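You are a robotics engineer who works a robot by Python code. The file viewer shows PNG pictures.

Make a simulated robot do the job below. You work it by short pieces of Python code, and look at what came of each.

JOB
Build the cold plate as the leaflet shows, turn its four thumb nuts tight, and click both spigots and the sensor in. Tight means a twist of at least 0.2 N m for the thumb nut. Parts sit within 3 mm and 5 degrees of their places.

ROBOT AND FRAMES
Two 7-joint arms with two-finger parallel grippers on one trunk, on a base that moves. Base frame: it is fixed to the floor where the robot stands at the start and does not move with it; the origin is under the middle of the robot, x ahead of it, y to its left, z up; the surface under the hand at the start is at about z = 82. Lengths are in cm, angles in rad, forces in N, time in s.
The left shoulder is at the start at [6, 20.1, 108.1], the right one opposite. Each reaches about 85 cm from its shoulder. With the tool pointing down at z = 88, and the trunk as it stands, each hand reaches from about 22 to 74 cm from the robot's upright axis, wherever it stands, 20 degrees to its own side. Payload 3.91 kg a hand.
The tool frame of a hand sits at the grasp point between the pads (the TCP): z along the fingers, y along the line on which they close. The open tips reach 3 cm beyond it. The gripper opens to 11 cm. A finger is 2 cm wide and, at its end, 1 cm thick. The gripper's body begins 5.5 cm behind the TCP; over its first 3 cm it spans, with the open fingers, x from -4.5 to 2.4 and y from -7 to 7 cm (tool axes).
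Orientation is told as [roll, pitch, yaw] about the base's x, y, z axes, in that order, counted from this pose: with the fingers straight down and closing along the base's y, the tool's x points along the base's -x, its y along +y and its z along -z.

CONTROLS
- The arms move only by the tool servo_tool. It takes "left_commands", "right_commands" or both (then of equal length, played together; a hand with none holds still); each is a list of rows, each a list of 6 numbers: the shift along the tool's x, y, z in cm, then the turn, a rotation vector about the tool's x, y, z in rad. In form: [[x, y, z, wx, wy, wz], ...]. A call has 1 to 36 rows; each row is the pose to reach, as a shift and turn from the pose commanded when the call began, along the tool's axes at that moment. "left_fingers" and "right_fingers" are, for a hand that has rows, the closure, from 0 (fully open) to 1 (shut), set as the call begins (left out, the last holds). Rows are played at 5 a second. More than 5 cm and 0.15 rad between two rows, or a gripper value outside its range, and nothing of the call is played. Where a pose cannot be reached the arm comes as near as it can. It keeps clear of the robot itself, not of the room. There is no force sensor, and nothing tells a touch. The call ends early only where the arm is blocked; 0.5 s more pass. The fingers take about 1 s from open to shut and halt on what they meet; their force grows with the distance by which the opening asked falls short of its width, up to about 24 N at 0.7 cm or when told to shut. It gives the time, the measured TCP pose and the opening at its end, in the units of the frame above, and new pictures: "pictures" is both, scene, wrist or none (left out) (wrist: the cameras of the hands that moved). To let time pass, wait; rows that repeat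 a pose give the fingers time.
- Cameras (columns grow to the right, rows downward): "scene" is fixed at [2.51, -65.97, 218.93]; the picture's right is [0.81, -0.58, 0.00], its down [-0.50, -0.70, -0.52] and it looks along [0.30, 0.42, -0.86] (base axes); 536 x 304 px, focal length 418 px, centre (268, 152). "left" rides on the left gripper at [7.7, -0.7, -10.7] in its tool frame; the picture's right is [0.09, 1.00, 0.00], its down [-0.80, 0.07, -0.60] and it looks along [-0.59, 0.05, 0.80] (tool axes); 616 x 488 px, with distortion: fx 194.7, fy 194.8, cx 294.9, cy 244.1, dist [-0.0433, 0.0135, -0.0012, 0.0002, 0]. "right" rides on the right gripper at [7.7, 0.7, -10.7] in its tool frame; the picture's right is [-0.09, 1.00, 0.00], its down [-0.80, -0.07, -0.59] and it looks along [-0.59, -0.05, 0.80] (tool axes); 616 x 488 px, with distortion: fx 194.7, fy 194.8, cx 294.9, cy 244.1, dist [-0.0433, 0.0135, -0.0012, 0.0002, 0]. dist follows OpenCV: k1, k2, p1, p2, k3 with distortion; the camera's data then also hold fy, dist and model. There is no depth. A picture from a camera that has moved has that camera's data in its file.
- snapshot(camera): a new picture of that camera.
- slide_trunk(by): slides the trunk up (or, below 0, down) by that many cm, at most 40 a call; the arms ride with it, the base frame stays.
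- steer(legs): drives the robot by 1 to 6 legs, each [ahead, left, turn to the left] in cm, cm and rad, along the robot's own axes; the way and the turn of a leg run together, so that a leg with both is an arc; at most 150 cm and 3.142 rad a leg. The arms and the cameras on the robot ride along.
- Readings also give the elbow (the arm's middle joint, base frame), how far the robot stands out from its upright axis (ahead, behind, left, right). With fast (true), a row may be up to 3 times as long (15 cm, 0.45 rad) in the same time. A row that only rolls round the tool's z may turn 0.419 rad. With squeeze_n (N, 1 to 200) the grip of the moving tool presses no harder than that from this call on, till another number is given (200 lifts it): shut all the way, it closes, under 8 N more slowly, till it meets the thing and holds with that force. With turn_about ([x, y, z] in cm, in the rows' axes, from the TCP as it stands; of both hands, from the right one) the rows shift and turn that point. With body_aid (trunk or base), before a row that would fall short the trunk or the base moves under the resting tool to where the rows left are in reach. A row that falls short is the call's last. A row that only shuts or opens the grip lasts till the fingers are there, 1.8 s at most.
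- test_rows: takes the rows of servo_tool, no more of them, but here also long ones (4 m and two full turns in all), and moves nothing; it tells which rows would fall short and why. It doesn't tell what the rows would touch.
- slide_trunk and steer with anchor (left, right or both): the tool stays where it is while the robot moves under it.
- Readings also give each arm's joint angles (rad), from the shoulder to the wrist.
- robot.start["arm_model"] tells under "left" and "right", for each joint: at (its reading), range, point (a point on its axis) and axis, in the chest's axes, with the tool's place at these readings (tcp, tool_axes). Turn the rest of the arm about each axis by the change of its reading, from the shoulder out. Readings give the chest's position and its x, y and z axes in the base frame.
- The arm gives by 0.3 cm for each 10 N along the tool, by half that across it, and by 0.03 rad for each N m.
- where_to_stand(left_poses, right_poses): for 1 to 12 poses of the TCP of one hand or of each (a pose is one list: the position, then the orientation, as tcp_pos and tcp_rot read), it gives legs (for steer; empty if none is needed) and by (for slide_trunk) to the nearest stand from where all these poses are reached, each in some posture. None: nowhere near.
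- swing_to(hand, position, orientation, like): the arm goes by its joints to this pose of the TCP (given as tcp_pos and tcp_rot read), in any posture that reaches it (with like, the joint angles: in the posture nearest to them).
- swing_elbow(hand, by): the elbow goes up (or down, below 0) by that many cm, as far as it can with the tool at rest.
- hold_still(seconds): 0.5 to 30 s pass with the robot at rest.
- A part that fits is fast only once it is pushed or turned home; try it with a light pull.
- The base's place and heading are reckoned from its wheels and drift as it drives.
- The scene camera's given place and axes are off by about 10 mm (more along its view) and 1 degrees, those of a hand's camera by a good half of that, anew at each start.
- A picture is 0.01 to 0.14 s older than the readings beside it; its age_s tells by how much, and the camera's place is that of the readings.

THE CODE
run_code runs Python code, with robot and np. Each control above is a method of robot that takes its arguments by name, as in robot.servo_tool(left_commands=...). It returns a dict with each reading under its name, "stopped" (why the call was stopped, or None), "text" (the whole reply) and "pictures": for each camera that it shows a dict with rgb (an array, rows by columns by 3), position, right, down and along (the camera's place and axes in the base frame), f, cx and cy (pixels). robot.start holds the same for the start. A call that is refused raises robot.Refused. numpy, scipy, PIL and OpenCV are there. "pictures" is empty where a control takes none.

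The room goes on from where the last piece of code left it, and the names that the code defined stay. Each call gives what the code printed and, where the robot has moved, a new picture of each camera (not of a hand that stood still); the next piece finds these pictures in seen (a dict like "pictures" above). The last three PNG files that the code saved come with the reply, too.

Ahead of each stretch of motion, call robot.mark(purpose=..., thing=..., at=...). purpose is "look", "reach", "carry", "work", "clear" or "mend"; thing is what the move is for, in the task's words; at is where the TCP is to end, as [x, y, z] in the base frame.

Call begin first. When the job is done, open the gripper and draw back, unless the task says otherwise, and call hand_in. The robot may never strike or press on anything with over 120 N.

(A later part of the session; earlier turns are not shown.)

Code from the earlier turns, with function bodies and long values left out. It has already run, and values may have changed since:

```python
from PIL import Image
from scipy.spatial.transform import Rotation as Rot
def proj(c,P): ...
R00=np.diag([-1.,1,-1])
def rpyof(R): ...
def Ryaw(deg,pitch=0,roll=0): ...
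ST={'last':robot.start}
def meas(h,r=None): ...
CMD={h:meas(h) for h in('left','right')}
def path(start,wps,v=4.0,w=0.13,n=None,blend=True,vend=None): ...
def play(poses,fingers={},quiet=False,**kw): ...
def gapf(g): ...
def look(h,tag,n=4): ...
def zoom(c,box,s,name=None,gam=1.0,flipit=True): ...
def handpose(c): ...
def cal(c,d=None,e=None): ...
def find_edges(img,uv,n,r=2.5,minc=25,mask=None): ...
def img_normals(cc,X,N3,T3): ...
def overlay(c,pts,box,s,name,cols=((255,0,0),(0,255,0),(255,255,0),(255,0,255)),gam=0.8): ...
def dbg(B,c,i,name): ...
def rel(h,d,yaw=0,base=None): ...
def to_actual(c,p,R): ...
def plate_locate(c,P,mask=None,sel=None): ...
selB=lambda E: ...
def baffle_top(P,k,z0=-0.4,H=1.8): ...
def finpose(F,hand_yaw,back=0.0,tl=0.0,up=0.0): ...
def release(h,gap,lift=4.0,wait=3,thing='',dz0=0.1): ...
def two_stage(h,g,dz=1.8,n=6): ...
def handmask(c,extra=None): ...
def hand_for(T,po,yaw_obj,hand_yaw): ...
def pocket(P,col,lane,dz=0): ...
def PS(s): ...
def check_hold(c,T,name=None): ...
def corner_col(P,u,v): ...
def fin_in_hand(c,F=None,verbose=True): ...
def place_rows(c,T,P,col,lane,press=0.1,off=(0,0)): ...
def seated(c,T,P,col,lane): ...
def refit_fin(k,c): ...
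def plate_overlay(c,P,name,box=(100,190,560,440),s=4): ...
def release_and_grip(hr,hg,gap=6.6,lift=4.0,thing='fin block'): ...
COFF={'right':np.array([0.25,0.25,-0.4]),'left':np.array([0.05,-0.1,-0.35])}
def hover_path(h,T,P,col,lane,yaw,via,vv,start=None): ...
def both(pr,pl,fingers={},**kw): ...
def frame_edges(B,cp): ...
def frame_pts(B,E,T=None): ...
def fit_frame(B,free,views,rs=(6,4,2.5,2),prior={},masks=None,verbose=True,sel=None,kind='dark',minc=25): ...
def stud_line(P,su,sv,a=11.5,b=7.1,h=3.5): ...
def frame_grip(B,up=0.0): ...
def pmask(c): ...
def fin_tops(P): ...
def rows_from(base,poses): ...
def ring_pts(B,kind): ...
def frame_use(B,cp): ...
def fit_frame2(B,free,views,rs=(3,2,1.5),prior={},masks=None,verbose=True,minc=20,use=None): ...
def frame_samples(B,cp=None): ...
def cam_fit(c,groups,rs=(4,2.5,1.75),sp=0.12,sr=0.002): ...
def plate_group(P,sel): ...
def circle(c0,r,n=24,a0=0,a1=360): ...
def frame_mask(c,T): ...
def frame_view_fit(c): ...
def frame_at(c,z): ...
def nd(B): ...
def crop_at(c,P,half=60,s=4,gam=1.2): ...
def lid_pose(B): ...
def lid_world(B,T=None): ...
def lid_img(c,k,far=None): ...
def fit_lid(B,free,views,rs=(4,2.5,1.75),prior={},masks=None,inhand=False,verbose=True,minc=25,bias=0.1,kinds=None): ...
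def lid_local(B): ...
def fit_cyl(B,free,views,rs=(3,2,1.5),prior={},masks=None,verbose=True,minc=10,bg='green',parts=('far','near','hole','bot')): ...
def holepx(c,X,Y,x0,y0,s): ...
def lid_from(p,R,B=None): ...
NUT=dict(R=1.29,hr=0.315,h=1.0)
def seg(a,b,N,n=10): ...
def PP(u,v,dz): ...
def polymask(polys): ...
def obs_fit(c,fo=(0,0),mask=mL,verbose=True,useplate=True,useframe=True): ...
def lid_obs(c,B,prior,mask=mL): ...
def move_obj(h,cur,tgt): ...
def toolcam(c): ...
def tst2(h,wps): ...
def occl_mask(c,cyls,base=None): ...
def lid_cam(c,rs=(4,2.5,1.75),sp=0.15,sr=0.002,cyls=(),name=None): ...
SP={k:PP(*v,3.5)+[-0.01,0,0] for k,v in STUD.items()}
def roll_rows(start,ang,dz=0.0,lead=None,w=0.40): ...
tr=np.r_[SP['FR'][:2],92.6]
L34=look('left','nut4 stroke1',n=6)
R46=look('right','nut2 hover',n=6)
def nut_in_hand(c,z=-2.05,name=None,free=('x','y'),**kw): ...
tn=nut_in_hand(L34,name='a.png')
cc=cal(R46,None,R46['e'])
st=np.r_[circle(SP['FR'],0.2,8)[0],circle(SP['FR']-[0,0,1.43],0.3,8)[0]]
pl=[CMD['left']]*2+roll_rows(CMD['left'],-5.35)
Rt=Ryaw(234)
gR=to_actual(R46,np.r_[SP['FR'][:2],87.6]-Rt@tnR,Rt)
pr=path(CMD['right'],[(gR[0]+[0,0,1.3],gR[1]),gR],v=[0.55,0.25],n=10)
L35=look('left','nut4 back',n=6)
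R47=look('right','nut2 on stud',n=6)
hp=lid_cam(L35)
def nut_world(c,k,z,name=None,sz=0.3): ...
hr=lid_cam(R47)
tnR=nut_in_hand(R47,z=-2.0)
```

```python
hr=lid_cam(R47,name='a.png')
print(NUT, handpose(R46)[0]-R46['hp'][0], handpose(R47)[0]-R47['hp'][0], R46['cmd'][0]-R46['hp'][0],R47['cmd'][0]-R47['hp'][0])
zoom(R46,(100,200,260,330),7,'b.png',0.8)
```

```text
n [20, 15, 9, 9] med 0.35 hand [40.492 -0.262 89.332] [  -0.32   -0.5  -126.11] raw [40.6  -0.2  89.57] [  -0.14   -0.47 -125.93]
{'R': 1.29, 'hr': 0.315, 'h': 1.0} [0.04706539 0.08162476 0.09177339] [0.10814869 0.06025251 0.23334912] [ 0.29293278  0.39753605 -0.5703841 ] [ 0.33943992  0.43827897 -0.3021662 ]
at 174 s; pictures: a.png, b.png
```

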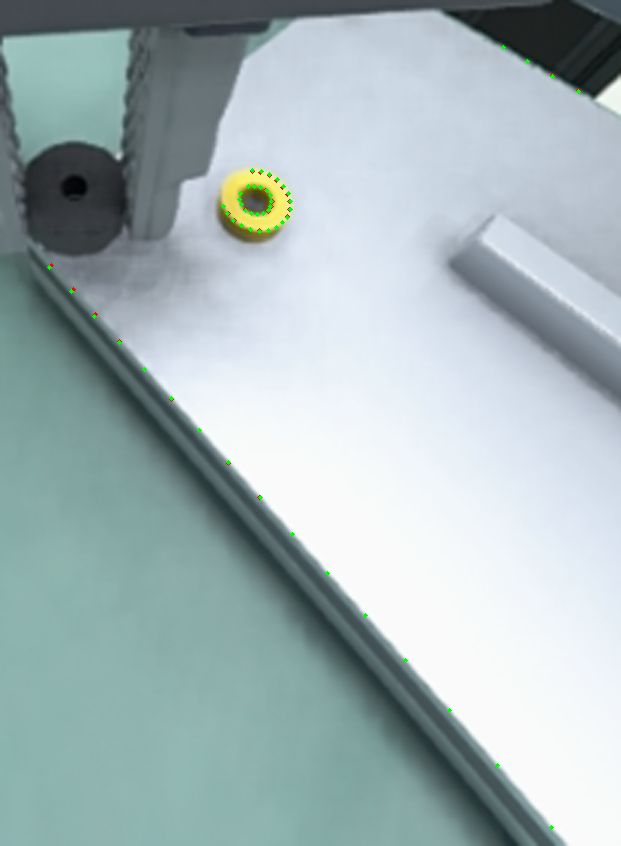

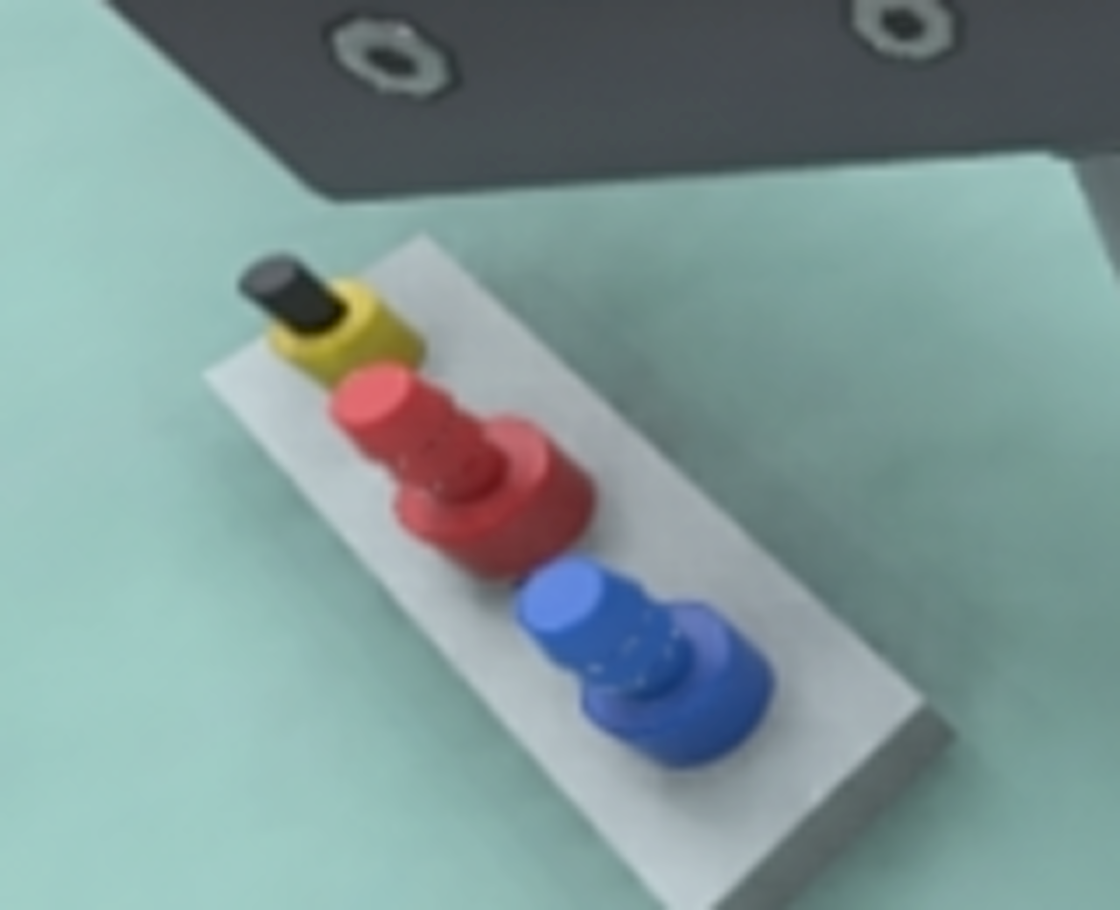

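```python
pl=path(CMD['left'],[rel('left',[-0.07,0.04,-0.33])],n=3)
pr=path(CMD['right'],[rel('right',[0.03,0.03,-0.68])],n=3)
robot.mark(purpose='work',thing='thumb nut',at=pr[-1][0].tolist())
r=both(pr,pl)
L36=look('left','nut4 ready',n=6); R48=look('right','nut2 at thread',n=6)
hp=lid_cam(L36); N_=nut_world(L36,'NL',87.05)
hr=lid_cam(R48); tnR=nut_in_hand(R48,z=-2.0,name='a.png'); print('R nut top',hr[0]+hr[1]@tnR,'stud',SP['FR'])
```

```text
right pos [40.35 -0.24 89.01] rpy° [   0.    -0.6 -126. ] gap 2.34 err [-0.51 -0.45  0.66] [-0.002  0.008 -0.008] q [ 0.35  1.27  1.16  1.88 -1.44  1.45 -2.65]
left pos [26.21 22.71 89.27] rpy° [1.0e-01 2.0e-01 1.1e+02] gap 3.41 err [-0.04 -0.01  0.19] [-0.004 -0.001 -0.   ] q [-0.22  0.36 -0.18  2.51 -0.78  0.41  2.72]
t 175.2 chest [-0.09, 3.09, 107.96] stopped None
n [38, 16, 13, 11, 15, 14, 7] med 0.4 hand [26.303 22.694 89.338] [-1.3000e-01  7.0000e-02  1.0994e+02] raw [26.2  22.68 89.39] [ 1.6000e-01 -1.0000e-02  1.1009e+02]
{'x': 26.257, 'y': 22.828, 'z': 86.993} sd [0.012 0.022 0.043] n 67 med px 0.11
n [19, 15, 9, 8] med 0.35 hand [40.456 -0.316 88.83 ] [  -0.49   -0.54 -126.15] raw [40.44 -0.09 89.11] [  -0.13   -0.5  -125.81]
{'x': 0.028, 'y': 0.015} sd [0.007 0.008] n 44 med px 0.14
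R nut top [40.42641705 -0.35238277 86.83025689] stud [40.53351065 -0.2503558  86.69926322]
at 175 s; pictures: scene, right, a.png
```

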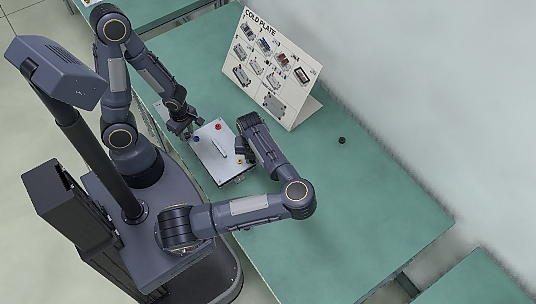

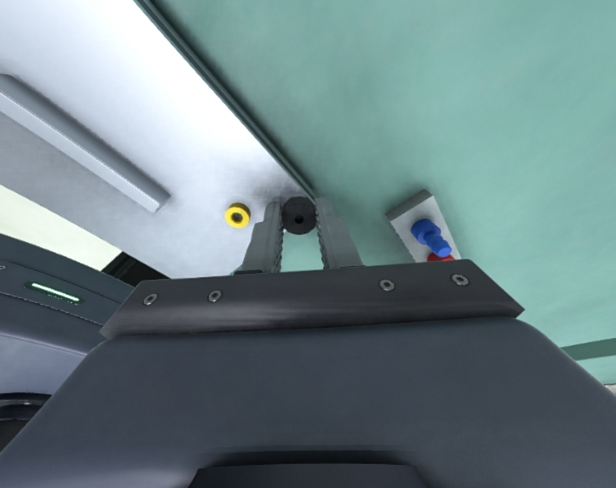

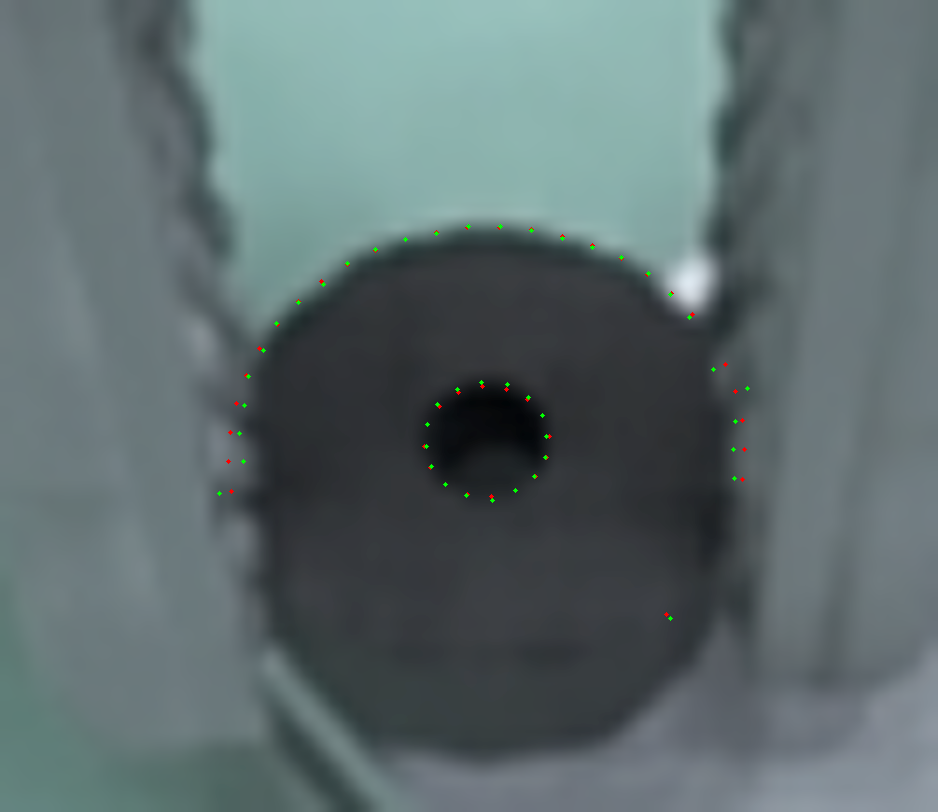

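```python
l0=rel('left',[0,0.03,0])
pl=[l0]*3+roll_rows(l0,5.35,lead=[0,0,-0.15])
pr=[CMD['right']]*3+roll_rows(CMD['right'],5.25,lead=[0.03,0,-0.03])
robot.mark(purpose='work',thing='thumb nuts',at=pl[-1][0].tolist())
r=both(pr,pl,{'left':1})
L37=look('left','nut4 stroke2',n=6); R49=look('right','nut2 stroke1',n=6)
hp=lid_cam(L37); N_=nut_world(L37,'NL',86.85,'a.png')
hr=lid_cam(R49); tnR=nut_in_hand(R49,z=-2.0,name='b.png'); print('R nut top',hr[0]+hr[1]@tnR,'stud',SP['FR'])
```

```text
right pos [40.59 -0.15 88.81] rpy° [ -0.3  -0.1 -66.6] gap 2.34 err [-0.3  -0.36  0.49] [ 0.003  0.007 -0.005] q [ 0.15  1.    0.8   1.88 -1.18  1.11  2.5 ]
left pos [26.27 22.88 89.24] rpy° [1.000e-01 2.000e-01 1.634e+02] gap 2.35 err [0.02 0.13 0.31] [-0.001 -0.005 -0.002] q [ 0.6   0.47  0.74  2.51 -1.2   0.71 -2.24]
t 179.9 chest [-0.06, 3.09, 107.94] stopped None
n [39, 7, 1, 9, 16, 14, 9] med 0.5 hand [26.452 22.791 89.223] [1.2000e-01 2.3000e-01 1.6328e+02] raw [26.15 22.67 89.18] [1.6000e-01 2.3000e-01 1.6334e+02]
{'x': 26.283, 'y': 22.778, 'z': 86.99} sd [0.035 0.01  0.057] n 51 med px 0.15
n [34, 16, 14, 9] med 0.6 hand [40.552 -0.254 88.943] [ -0.51  -0.24 -66.41] raw [40.6  -0.2  88.99] [ -0.39  -0.36 -66.54]
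{'x': 0.044, 'y': 0.009} sd [0.008 0.007] n 45 med px 0.16
R nut top [40.56510542 -0.30519369 86.94287388] stud [40.53351065 -0.2503558  86.69926322]
at 180 s; pictures: scene, right, left, a.png, b.png
```

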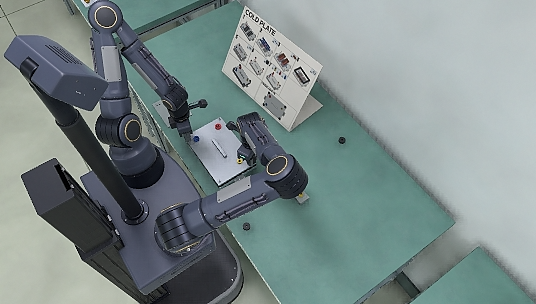

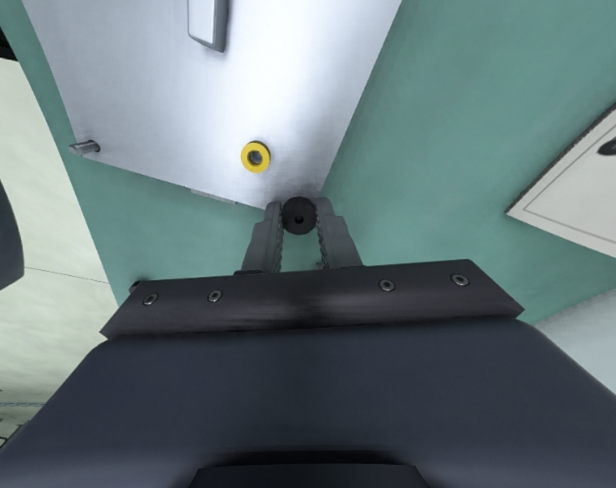

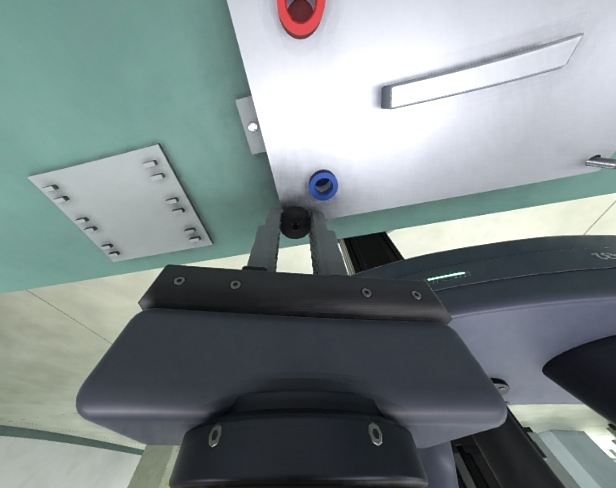

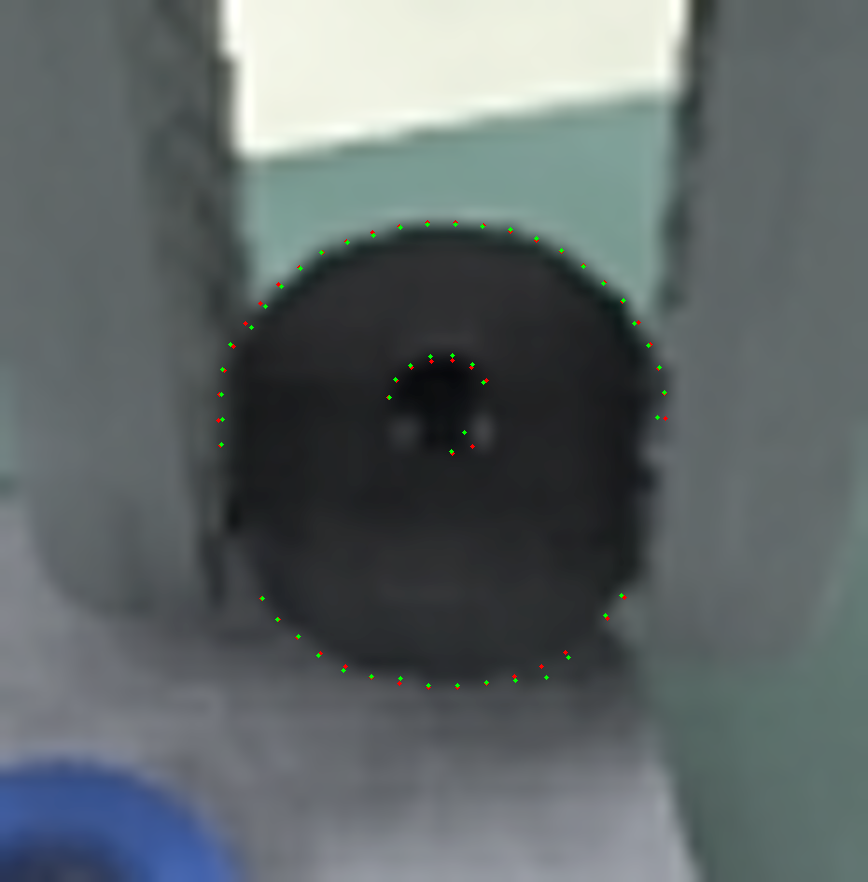

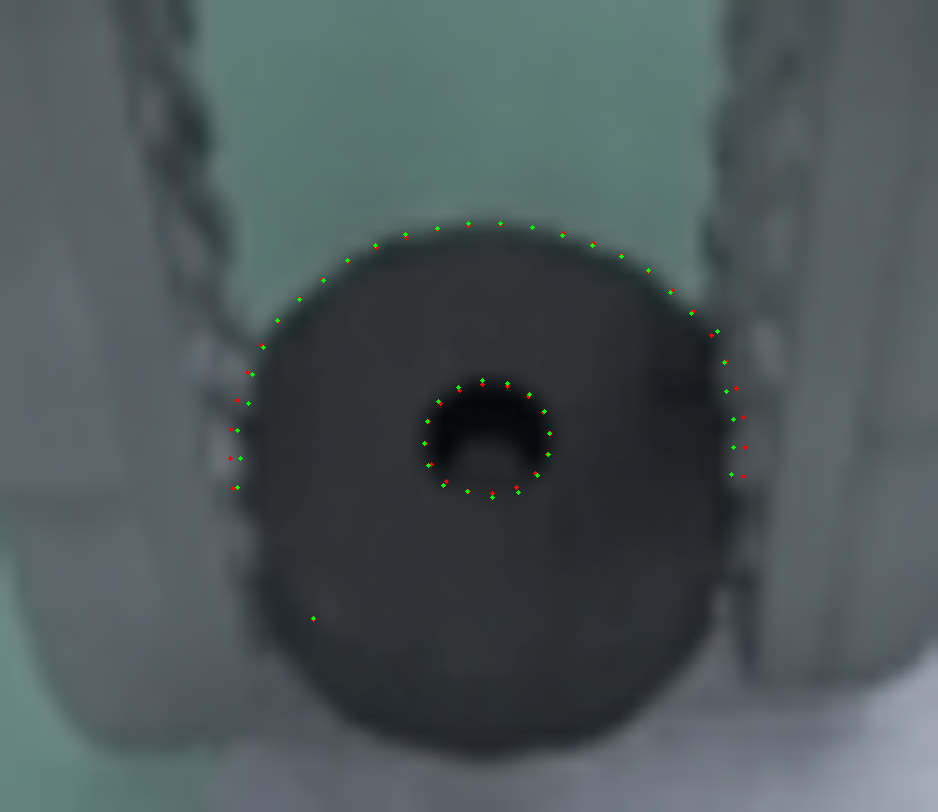

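```python
LOG=[]
def yawerr(h,r=None):
    p,R=meas(h,r or ST['last']); return Rot.from_matrix(R@CMD[h][1].T).as_rotvec()[2]
def windback(hs,ang,lead={},gap=3.4):
    ps={h:[rel(h,np.array(lead.get(h,[0,0,0]))*k) for k in(0.5,1)] for h in hs}
    for h in hs: ps[h]=ps[h]+roll_rows(ps[h][-1],-ang[h])
    return play(ps,{h:gapf(gap) for h in hs})
def stroke(hs,ang,lead={},hold=3):
    ps={h:[CMD[h]]*hold+roll_rows(CMD[h],ang[h],lead=lead.get(h)) for h in hs}
    return play(ps,{h:1 for h in hs})
HS=['left','right']; ANG={'left':5.35,'right':5.25}
robot.mark(purpose='work',thing='thumb nuts',at=CMD['left'][0].tolist())
r=windback(HS,ANG,{'left':[0,0,0.13],'right':[0,0,0.1]})
L38=look('left','nut4 back',n=6); R50=look('right','nut2 back',n=6)
hp=lid_cam(L38); N_=nut_world(L38,'NL',86.9,'a.png')
hr=lid_cam(R50); N_=nut_world(R50,'FR',86.9,'b.png')
```

```text
left pos [26.04 22.84 89.35] rpy° [  0.2  -0.2 110.3] gap 3.44 err [-0.21  0.09  0.29] [0.003 0.002 0.005] q [-0.22  0.36 -0.18  2.51 -0.79  0.42  2.73]
right pos [ 4.057e+01 -4.000e-02  8.891e+01] rpy° [   0.2   -0.2 -125.6] gap 3.41 err [-0.32 -0.25  0.49] [ 0.002  0.002 -0.001] q [ 0.35  1.28  1.16  1.87 -1.44  1.46 -2.65]
t 184.1 chest [0.01, 3.21, 107.73] stopped None
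n [37, 16, 13, 11, 15, 14, 7] med 0.46 hand [26.256 22.777 89.267] [ -0.22  -0.27 110.27] raw [26.12 22.88 89.39] [ 6.000e-02 -2.800e-01  1.104e+02]
{'x': 26.269, 'y': 22.831, 'z': 86.908} sd [0.012 0.025 0.046] n 64 med px 0.11
n [21, 6, 6, 6] med 0.57 hand [40.564 -0.138 88.8  ] [  -0.13   -0.42 -125.82] raw [4.061e+01 2.000e-02 8.895e+01] [   0.17   -0.29 -125.53]
{'x': 40.415, 'y': -0.376, 'z': 86.776} sd [0.015 0.018 0.038] n 65 med px 0.10
at 184 s; pictures: scene, right, left, a.png, b.png
```

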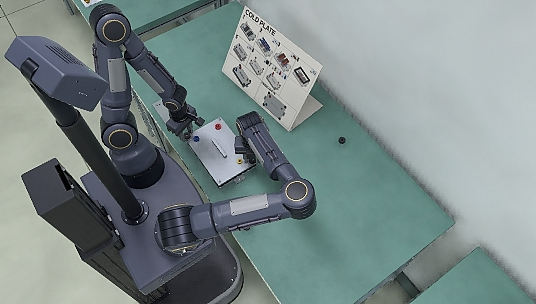

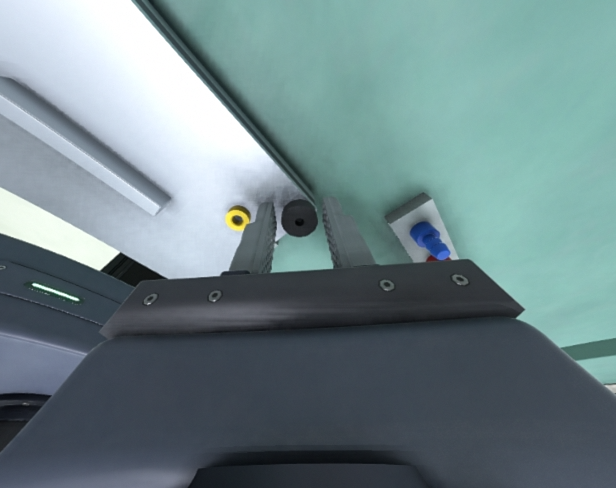

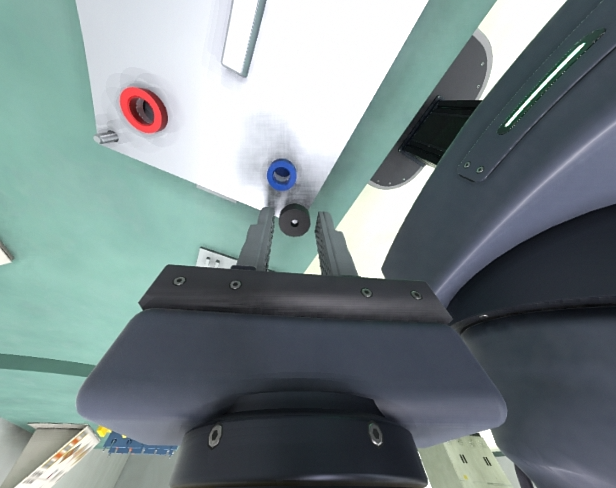

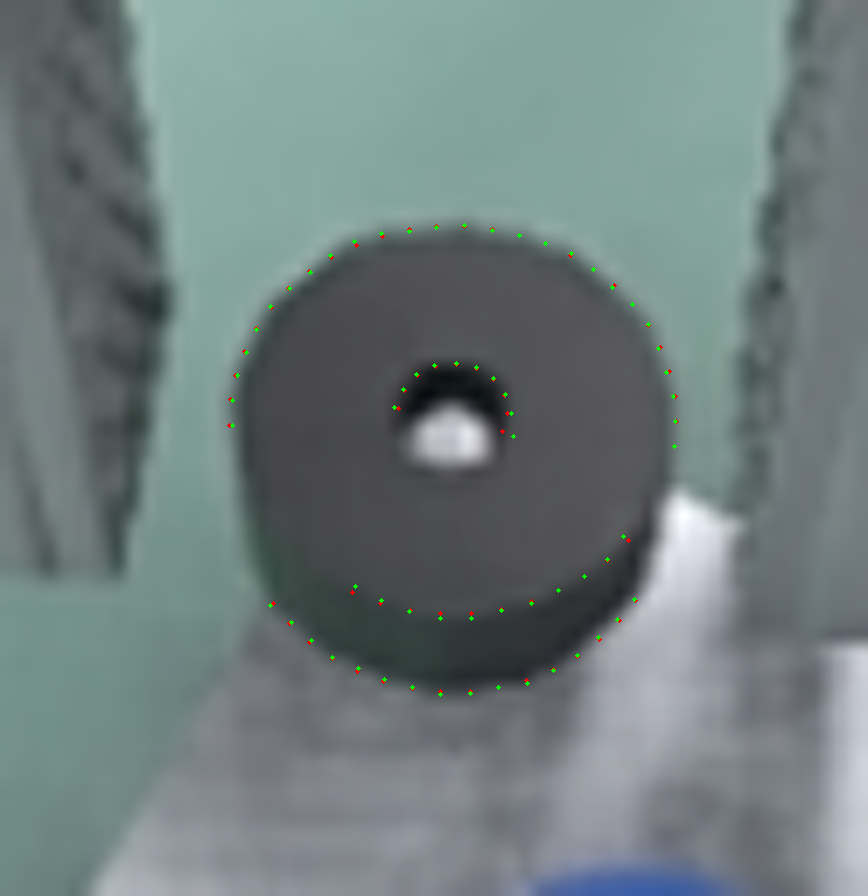

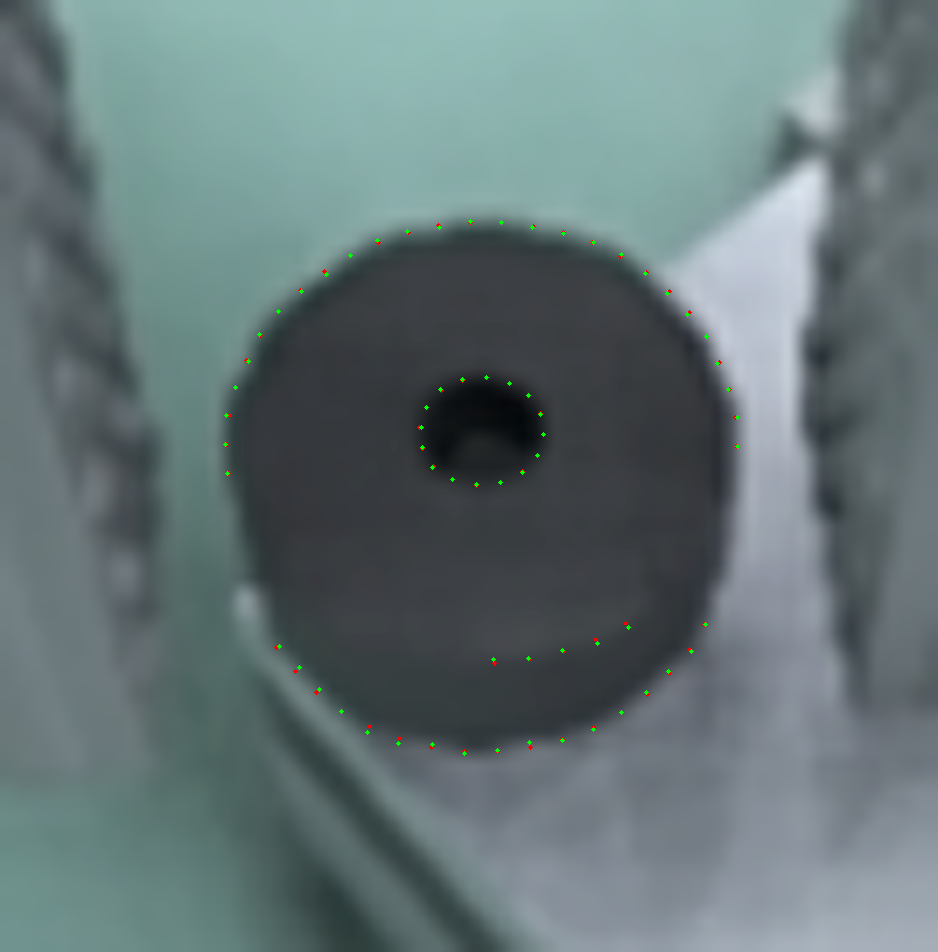

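```python
robot.mark(purpose='work',thing='thumb nuts',at=CMD['left'][0].tolist())
play({'left':[rel('left',[0.06,0.02,-0.05])],'right':[rel('right',[-0.12,-0.2,-0.03])]},quiet=True)
r=stroke(HS,ANG,{'left':[0,0,-0.08],'right':[0,0,-0.08]})
L39=look('left','nut4 stroke3',n=6); R51=look('right','nut2 stroke2',n=6)
hp=lid_cam(L39); N_=nut_world(L39,'NL',86.85,'a.png')
hr=lid_cam(R51); N_=nut_world(R51,'FR',86.85,'b.png')
```

```text
left pos [26.21 22.88 89.12] rpy° [  0.2  -0.2 163.1] gap 2.32 err [-0.1   0.11  0.19] [-0.001  0.002 -0.007] q [ 0.6   0.47  0.74  2.51 -1.2   0.72 -2.25]
right pos [40.51 -0.32 88.72] rpy° [ -0.1  -0.1 -66.6] gap 2.47 err [-0.26 -0.33  0.41] [ 0.005  0.003 -0.004] q [ 0.17  1.01  0.82  1.88 -1.2   1.11  2.51]
t 189.1 chest [-0.03, 3.22, 107.93] stopped None
n [40, 6, 1, 9, 16, 13, 9] med 0.48 hand [26.394 22.816 89.164] [ 1.20e-01 -2.60e-01  1.63e+02] raw [26.23 22.76 89.16] [ 1.3000e-01 -2.6000e-01  1.6303e+02]
{'x': 26.254, 'y': 22.796, 'z': 86.854} sd [0.035 0.01  0.057] n 47 med px 0.15
n [34, 16, 14, 9] med 0.55 hand [40.551 -0.317 88.835] [-1.000e-01 -1.000e-02 -6.662e+01] raw [40.4  -0.15 88.79] [ 3.000e-02 -5.000e-02 -6.666e+01]
{'x': 40.551, 'y': -0.292, 'z': 86.896} sd [0.01  0.023 0.043] n 55 med px 0.18
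at 189 s; pictures: scene, right, left, a.png, b.png
```

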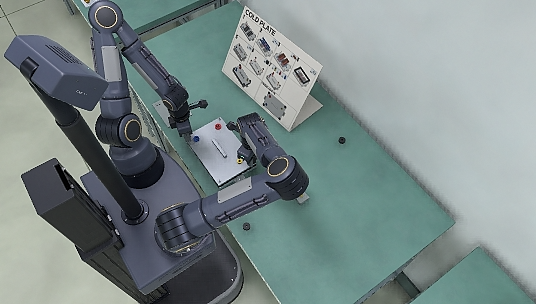

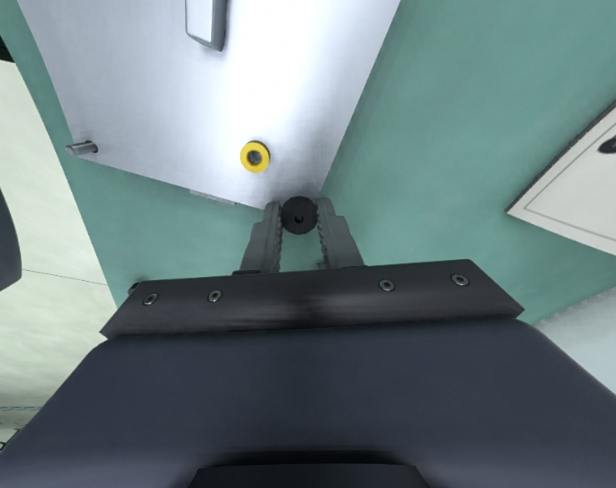

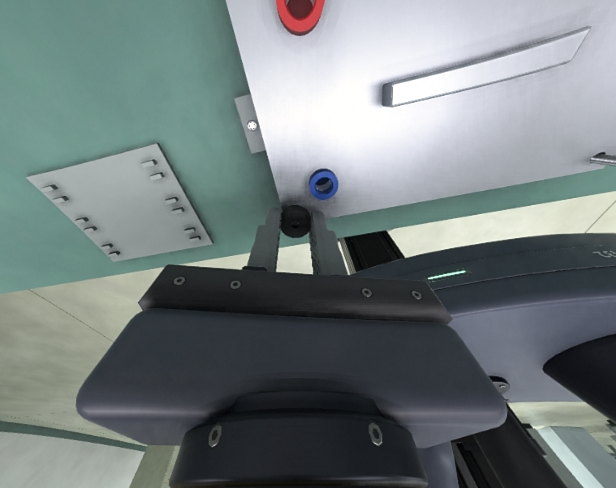

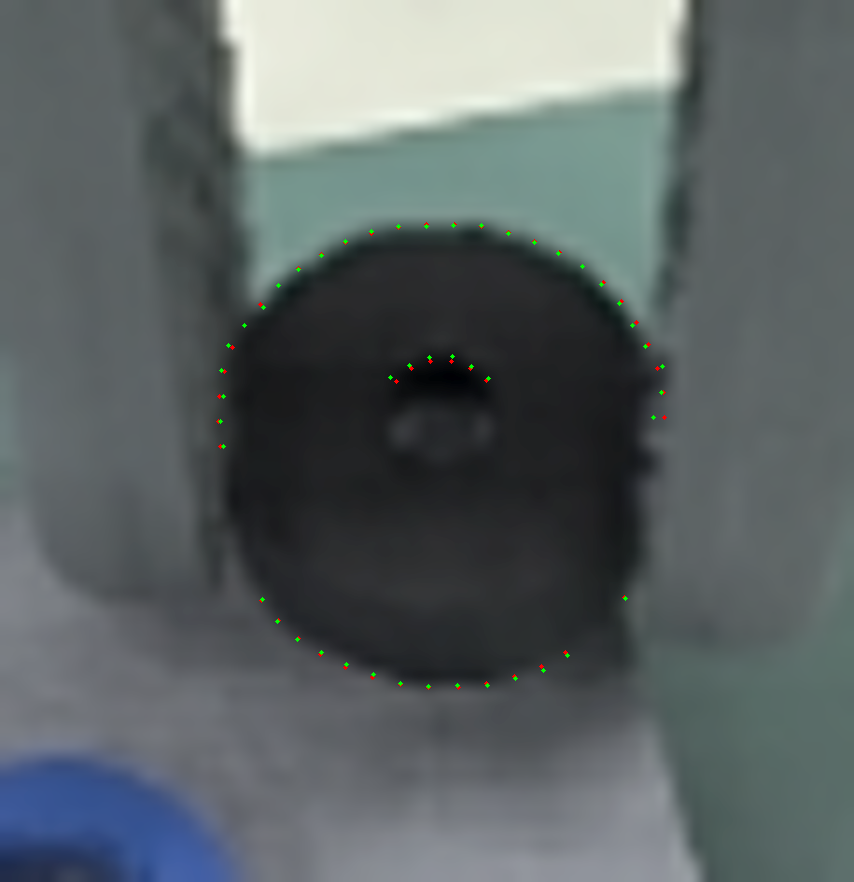

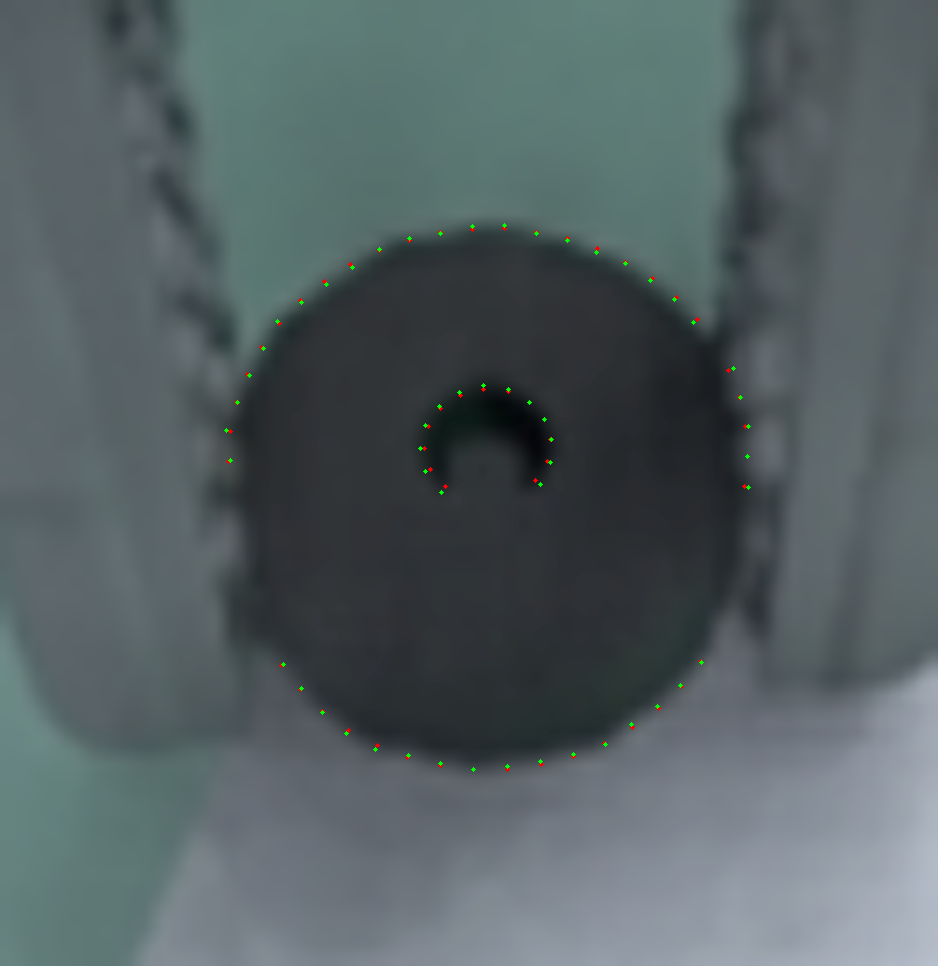

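```python
PICS=[]
def cycle(hk,ang,leadback={},press=-0.06,zn=86.85):
    hs=list(hk); robot.mark(purpose='work',thing='thumb nut',at=CMD[hs[0]][0].tolist())
    windback(hs,ang,leadback); cor={}; pre={}
    for h in hs:
        c=look(h,'wound back',n=6); pre[h]=c; hp=lid_cam(c); N_=nut_world(c,hk[h],zn)
        d=np.array([N_['x'],N_['y'],N_['z']])-hp[0]; t=hp[1].T@d; print(h,'nut in tool',np.round(t,2))
        if abs(t[0])>0.2 or abs(t[1])>0.25: cor[h]=[rel(h,[d[0],d[1],0])]
    if cor: print('centre',list(cor)); play(cor,quiet=True)
    stroke(hs,ang,{h:[0,0,press] for h in hs}); post={}
    for h in hs:
        c=look(h,'stroke',n=6); post[h]=c; hp=lid_cam(c); N_=nut_world(c,hk[h],zn); print(h,'twist %.4f'%yawerr(h),'gap',ST['last'][h+'_finger_gap'])
    PICS.append((pre,post))
    Image.fromarray(np.vstack([np.hstack([zoom(d[h],(290,238,350,298),9,None,0.55) for d in(pre,post)]) for h in hs])).save('a.png')
HK={'left':'NL','right':'FR'}
cycle(HK,ANG,{'left':[0,0,0.12],'right':[0,0,0.06]})
```

```text
left pos [26.24 22.91 89.35] rpy° [  0.3   0.2 109.9] gap 3.42 err [-0.07  0.14  0.3 ] [-0.004  0.003 -0.002] q [-0.22  0.35 -0.18  2.51 -0.76  0.42  2.69]
right pos [40.25 -0.19 88.87] rpy° [   0.    -0.2 -125.8] gap 3.37 err [-0.52 -0.2   0.5 ] [ 0.004  0.004 -0.005] q [ 0.36  1.27  1.16  1.88 -1.44  1.45 -2.65]
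t 194.0 chest [-0.02, 3.15, 107.73] stopped None
n [37, 16, 13, 11, 16, 13, 7] med 0.46 hand [26.35  22.81  89.289] [6.0000e-02 1.3000e-01 1.0986e+02] raw [26.24 22.8  89.34] [  0.31   0.15 109.86]
{'x': 26.271, 'y': 22.821, 'z': 86.842} sd [0.013 0.026 0.048] n 66 med px 0.14
left nut in tool [-0.04  0.07  2.45]
n [20, 9, 7, 7] med 0.38 hand [40.375 -0.379 88.74 ] [  -0.16   -0.48 -126.11] raw [40.36 -0.28 88.88] [   0.14   -0.36 -125.92]
{'x': 40.423, 'y': -0.364, 'z': 86.69} sd [0.016 0.019 0.04 ] n 54 med px 0.13
right nut in tool [0.06 0.04 2.05]
left pos [26.09 22.76 89.17] rpy° [ 0.000e+00 -1.000e-01  1.633e+02] gap 2.33 err [-0.22 -0.01  0.18] [ 0.001  0.    -0.003] q [ 0.59  0.47  0.73  2.51 -1.2   0.71 -2.25]
right pos [40.45 -0.16 88.84] rpy° [  0.1   0.2 -66.9] gap 2.36 err [-0.32 -0.17  0.53] [ 0.01   0.002 -0.009] q [ 0.18  1.02  0.83  1.88 -1.21  1.12  2.52]
t 198.5 chest [0.07, 3.26, 108.05] stopped None
n [39, 6, 0, 9, 16, 14, 9] med 0.49 hand [26.381 22.817 89.209] [  0.2   -0.21 163.24] raw [26.17 22.63 89.2 ] [  0.22  -0.21 163.31]
{'x': 26.282, 'y': 22.799, 'z': 86.822} sd [0.034 0.01  0.058] n 47 med px 0.16
left twist -0.0035 gap 2.33
n [34, 16, 14, 9] med 0.41 hand [40.489 -0.165 88.832] [ -0.15   0.18 -66.73] raw [40.56 -0.1  88.83] [-5.000e-02  7.000e-02 -6.671e+01]
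{'x': 40.551, 'y': -0.29, 'z': 86.81} sd [0.011 0.023 0.042] n 55 med px 0.17
right twist -0.0089 gap 2.36
at 198 s; pictures: scene, a.png
```

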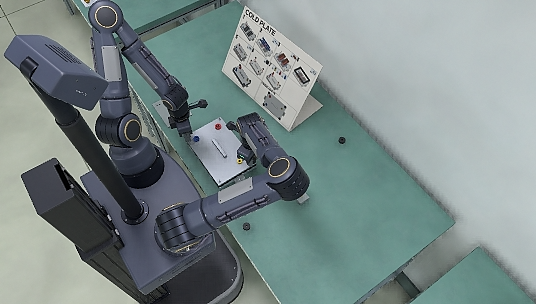

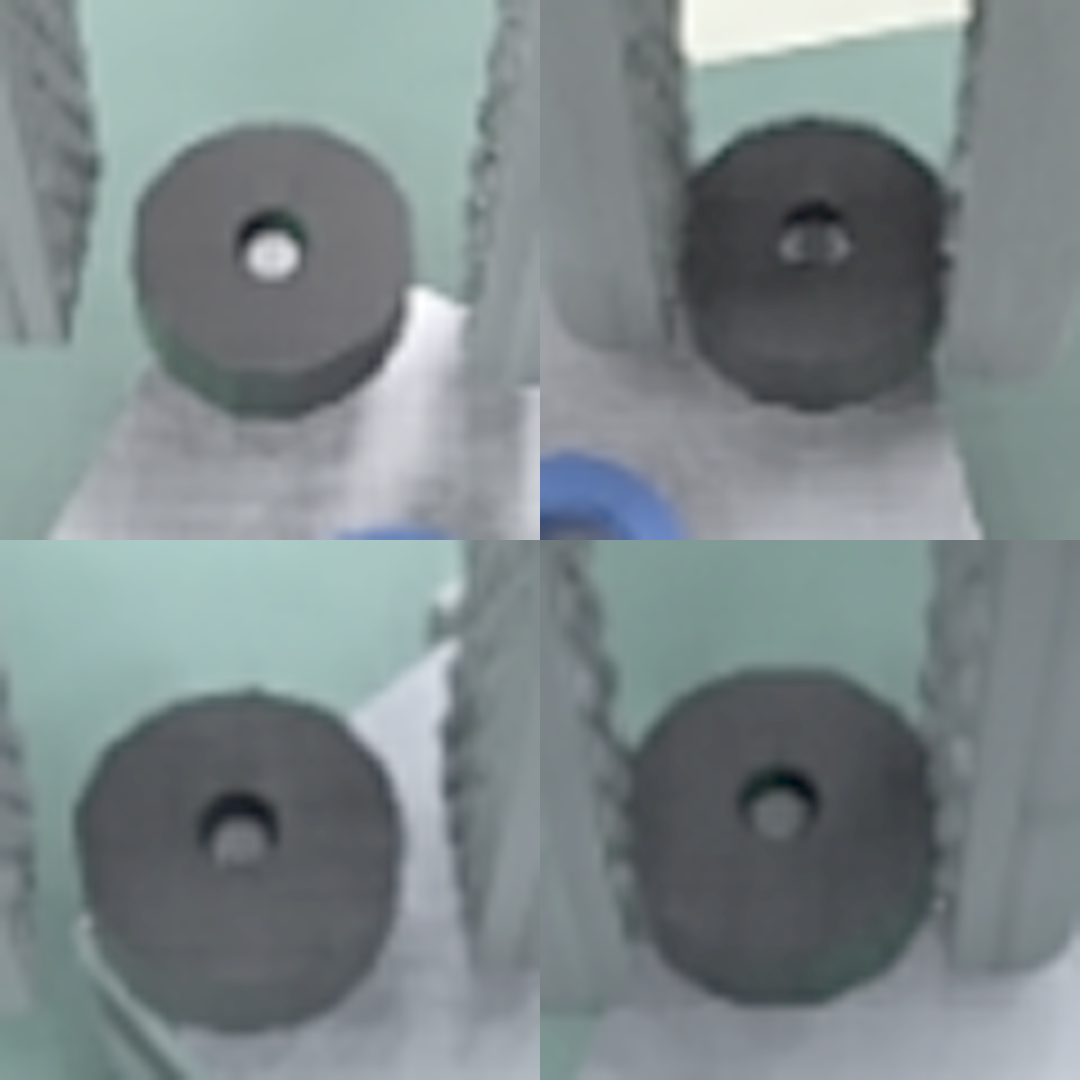

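```python
def nut_phase(c,k,z,n=None,verbose=True):
    c['nomask']=True; N_=fit_cyl(dict(NUT,x=SP[k][0],y=SP[k][1],z=z),['x','y','z'],[c],prior=dict(x=0.02,y=0.02,z=0.3),parts=('far','near','hole','bot'),minc=8,verbose=False); c.pop('nomask')
    cc=cal(c,None,c.get('e')); a=c['rgb'].astype(float); A=[];D=[]; hy=rpyof(handpose(c)[1])[2]
    for dz,far in((0,True),(-1.0,False)):
        X,N,T=circle([N_['x'],N_['y'],N_['z']+dz],NUT['R'],180); v=cc['position']-X; v/=np.linalg.norm(v,axis=1,keepdims=True); d=(v*N).sum(1)
        uv,nn=img_normals(cc,X,N,T); M,ok=find_edges(a[...,1],uv,nn,1.5,25); ang=np.arctan2(N[:,1],N[:,0])
        ok&=(d<-0.1) if far else (d>0.2); ok&=abs(np.sin(ang-hy))<0.85
        sc=((proj(cc,X+0.01*N)-uv)*nn).sum(1)/0.01; dd=((M-uv)*nn).sum(1)/sc
        if ok.sum()>10:
            t=np.angle(np.exp(1j*(ang[ok]-hy-(0 if far else np.pi)))); dd=dd[ok]-np.polyval(np.polyfit(t,dd[ok],2),t); A+=list(ang[ok]);D+=list(dd)
    A=np.array(A);D=np.array(D); o={}
    for m in((8,10,12,14,16) if n is None else (n,)):
        z_=2*np.mean(D*np.exp(1j*m*A)); o[m]=(round(abs(z_),3),round(np.degrees(np.angle(z_))/m%(360/m),1),round((np.degrees(np.angle(z_))/m-np.degrees(hy))%(360/m),1))
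    if verbose: print(k,'z %.2f'%N_['z'],'yaw %.1f'%np.degrees(hy),'n',len(A),{m:tuple(map(float,v)) for m,v in o.items()})
    return o
pre,post=PICS[-1]
for c in(L35,L37,L38,L39,pre['left'],post['left']): nut_phase(c,'NL',86.9)
for c in(R49,R50,R51,pre['right'],post['right']): nut_phase(c,'FR',86.9)
def cr(c): return zoom(c,(308,250,332,274) if c['hand']=='left' else (305,258,329,282),14,None,0.45)
Image.fromarray(np.vstack([np.hstack([cr(c) for c in(L37,L39,post['left'])]),np.hstack([cr(c) for c in(L36,L38,pre['left'])]),np.hstack([cr(c) for c in(R49,R51,post['right'])])])).save('a.png')
```

```text
NL z 87.02 yaw 110.1 n 113 {8: (0.003, 9.7, 34.6), 10: (0.004, 20.8, 18.8), 12: (0.008, 6.3, 16.2), 14: (0.005, 22.2, 15.0), 16: (0.002, 19.9, 22.4)}
NL z 86.99 yaw 163.3 n 83 {8: (0.005, 5.7, 22.4), 10: (0.007, 31.7, 12.3), 12: (0.011, 23.7, 10.3), 14: (0.006, 18.3, 9.3), 16: (0.001, 21.3, 15.5)}
NL z 86.91 yaw 110.4 n 113 {8: (0.004, 5.6, 30.2), 10: (0.004, 0.1, 33.8), 12: (0.008, 23.4, 3.0), 14: (0.005, 10.0, 2.5), 16: (0.002, 14.9, 17.0)}
NL z 86.86 yaw 163.0 n 97 {8: (0.0, 6.4, 23.4), 10: (0.006, 13.0, 29.9), 12: (0.008, 6.9, 23.9), 14: (0.005, 2.9, 19.9), 16: (0.001, 2.9, 19.9)}
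NL z 86.84 yaw 109.9 n 113 {8: (0.004, 19.0, 44.1), 10: (0.004, 23.8, 22.0), 12: (0.009, 7.3, 17.4), 14: (0.006, 21.0, 14.0), 16: (0.002, 7.7, 10.3)}
NL z 86.82 yaw 163.3 n 98 {8: (0.003, 12.9, 29.6), 10: (0.005, 29.1, 9.8), 12: (0.01, 20.4, 7.1), 14: (0.008, 15.4, 6.4), 16: (0.004, 11.4, 5.5)}
FR z 86.95 yaw -66.5 n 111 {8: (0.003, 39.8, 16.3), 10: (0.006, 31.0, 25.5), 12: (0.008, 15.6, 22.2), 14: (0.002, 5.8, 20.9), 16: (0.001, 0.8, 22.4)}
FR z 86.78 yaw -125.5 n 112 {8: (0.01, 23.9, 14.4), 10: (0.0, 26.9, 8.4), 12: (0.012, 17.6, 23.1), 14: (0.009, 22.5, 19.4), 16: (0.003, 3.1, 16.1)}
FR z 86.90 yaw -66.7 n 109 {8: (0.004, 32.4, 9.0), 10: (0.003, 27.3, 22.0), 12: (0.01, 15.2, 21.9), 14: (0.009, 4.0, 19.2), 16: (0.003, 16.4, 15.6)}
FR z 86.69 yaw -125.9 n 111 {8: (0.008, 24.0, 14.9), 10: (0.001, 17.0, 35.0), 12: (0.009, 16.9, 22.9), 14: (0.005, 21.4, 18.7), 16: (0.002, 22.4, 13.3)}
FR z 86.81 yaw -66.7 n 110 {8: (0.005, 0.2, 21.9), 10: (0.007, 14.8, 9.5), 12: (0.009, 0.2, 6.9), 14: (0.004, 17.6, 7.2), 16: (0.002, 12.5, 11.7)}
at 198 s; pictures: a.png
```

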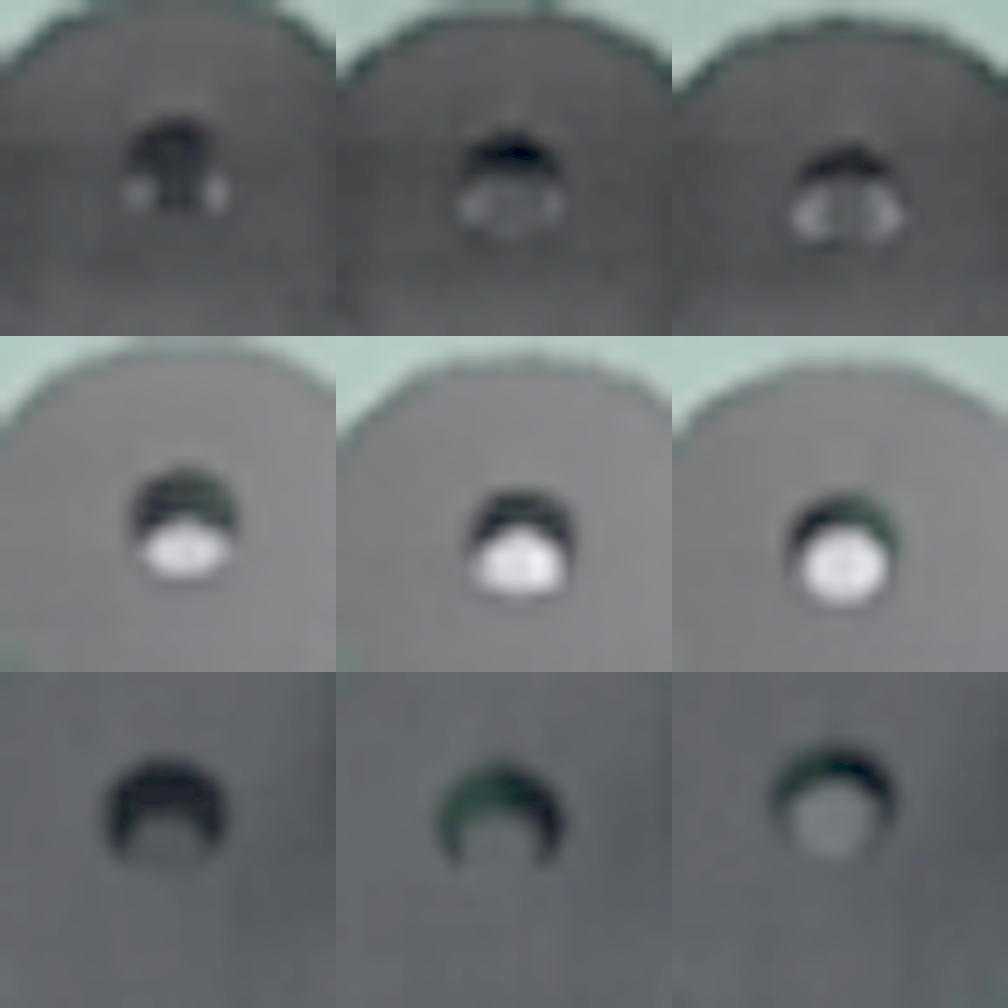

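```python
def check(hk,zn=86.78,tag=''):
    out={}
    for h in hk:
        c=look(h,tag,n=6); out[h]=c; hp=lid_cam(c); nut_phase(c,hk[h],zn,12); print('  ',h,'twist %.4f'%yawerr(h),'gap',ST['last'][h+'_finger_gap'])
    return out
def back_and_centre(hk,ang,leadback={},zn=86.8):
    hs=list(hk); robot.mark(purpose='work',thing='thumb nut',at=CMD[hs[0]][0].tolist())
    windback(hs,ang,leadback); cor={}; pre={}
    for h in hs:
        c=look(h,'wound back',n=6); pre[h]=c; hp=lid_cam(c); N_=nut_world(c,hk[h],zn); nut_phase(c,hk[h],zn,12)
        d=np.array([N_['x'],N_['y'],N_['z']])-hp[0]; t=hp[1].T@d; print('  ',h,'nut in tool',np.round(t,2),'twist %.4f'%yawerr(h))
        if abs(t[0])>0.2 or abs(t[1])>0.25: cor[h]=[rel(h,[d[0],d[1],0])]
    if cor: print('centre',list(cor)); play(cor,quiet=True)
    return pre
pre=back_and_centre(HK,ANG,{'left':[0,0,0.02],'right':[0,0,0.02]})
stroke(HS,{'left':3.0,'right':3.0})
post=check(HK)
Image.fromarray(np.vstack([np.hstack([zoom(d[h],(290,238,350,298),9,None,0.55) for d in(pre,post)]) for h in HS])).save('a.png')
```

```text
left pos [26.11 22.81 89.41] rpy° [  0.3   0.  110.1] gap 3.44 err [-0.2   0.04  0.4 ] [-0.001  0.004  0.001] q [-0.2   0.36 -0.16  2.51 -0.79  0.42  2.72]
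right pos [40.36 -0.3  88.86] rpy° [ 1.000e-01 -2.000e-01 -1.256e+02] gap 3.45 err [-0.41 -0.31  0.53] [ 0.002  0.003 -0.002] q [ 0.36  1.28  1.17  1.89 -1.45  1.46 -2.65]
t 202.7 chest [0.02, 3.24, 107.86] stopped None
n [38, 16, 13, 11, 16, 14, 8] med 0.45 hand [26.315 22.795 89.247] [ 3.0000e-02 -8.0000e-02  1.0997e+02] raw [26.15 22.77 89.24] [ 3.4000e-01 -9.0000e-02  1.1002e+02]
{'x': 26.276, 'y': 22.809, 'z': 86.781} sd [0.012 0.023 0.046] n 64 med px 0.12
NL z 86.78 yaw 110.0 n 113 {12: (0.007, 25.2, 5.1)}
   left nut in tool [-0.02  0.03  2.47] twist 0.0007
n [20, 9, 7, 7] med 0.34 hand [40.376 -0.395 88.711] [  -0.14   -0.43 -125.77] raw [40.43 -0.25 88.92] [   0.13   -0.32 -125.56]
{'x': 40.431, 'y': -0.348, 'z': 86.633} sd [0.016 0.018 0.04 ] n 60 med px 0.16
FR z 86.63 yaw -125.6 n 110 {12: (0.009, 28.3, 3.9)}
   right nut in tool [0.09 0.02 2.08] twist -0.0017
left pos [26.16 22.9  89.35] rpy° [ -0.2  -0.4 -62.3] gap 2.35 err [-0.15  0.13  0.34] [-0.007 -0.001 -0.007] q [ 0.32  0.38  0.41  2.51 -1.07  0.57 -0.02]
right pos [40.46 -0.15 88.65] rpy° [ 0.1  0.1 61.9] gap 2.33 err [-0.31 -0.16  0.32] [ 0.007  0.004 -0.012] q [ 0.3   1.16  1.03  1.88 -1.35  1.31  0.33]
t 206.0 chest [0.05, 3.23, 107.77] stopped None
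n [14, 0, 0, 0, 11, 8, 5, 0, 0, 0] med 0.52 hand [26.429 22.465 88.63 ] [ -0.2   -0.47 -62.25] raw [26.2  22.78 89.24] [ -0.18  -0.49 -62.3 ]
NL z 86.14 yaw -62.3 n 88 {12: (0.013, 21.4, 23.7)}
   left twist -0.0073 gap 2.35
n [42, 0, 0, 0, 0, 0, 0, 11, 7, 6] med 0.36 hand [40.533 -0.33  88.693] [ 0.34  0.28 62.  ] raw [40.54 -0.31 88.8 ] [ 1.500e-01 -2.000e-02  6.207e+01]
FR z 86.65 yaw 62.1 n 107 {12: (0.009, 25.5, 23.5)}
   right twist -0.0119 gap 2.33
at 206 s; pictures: scene, right, left, a.png
```

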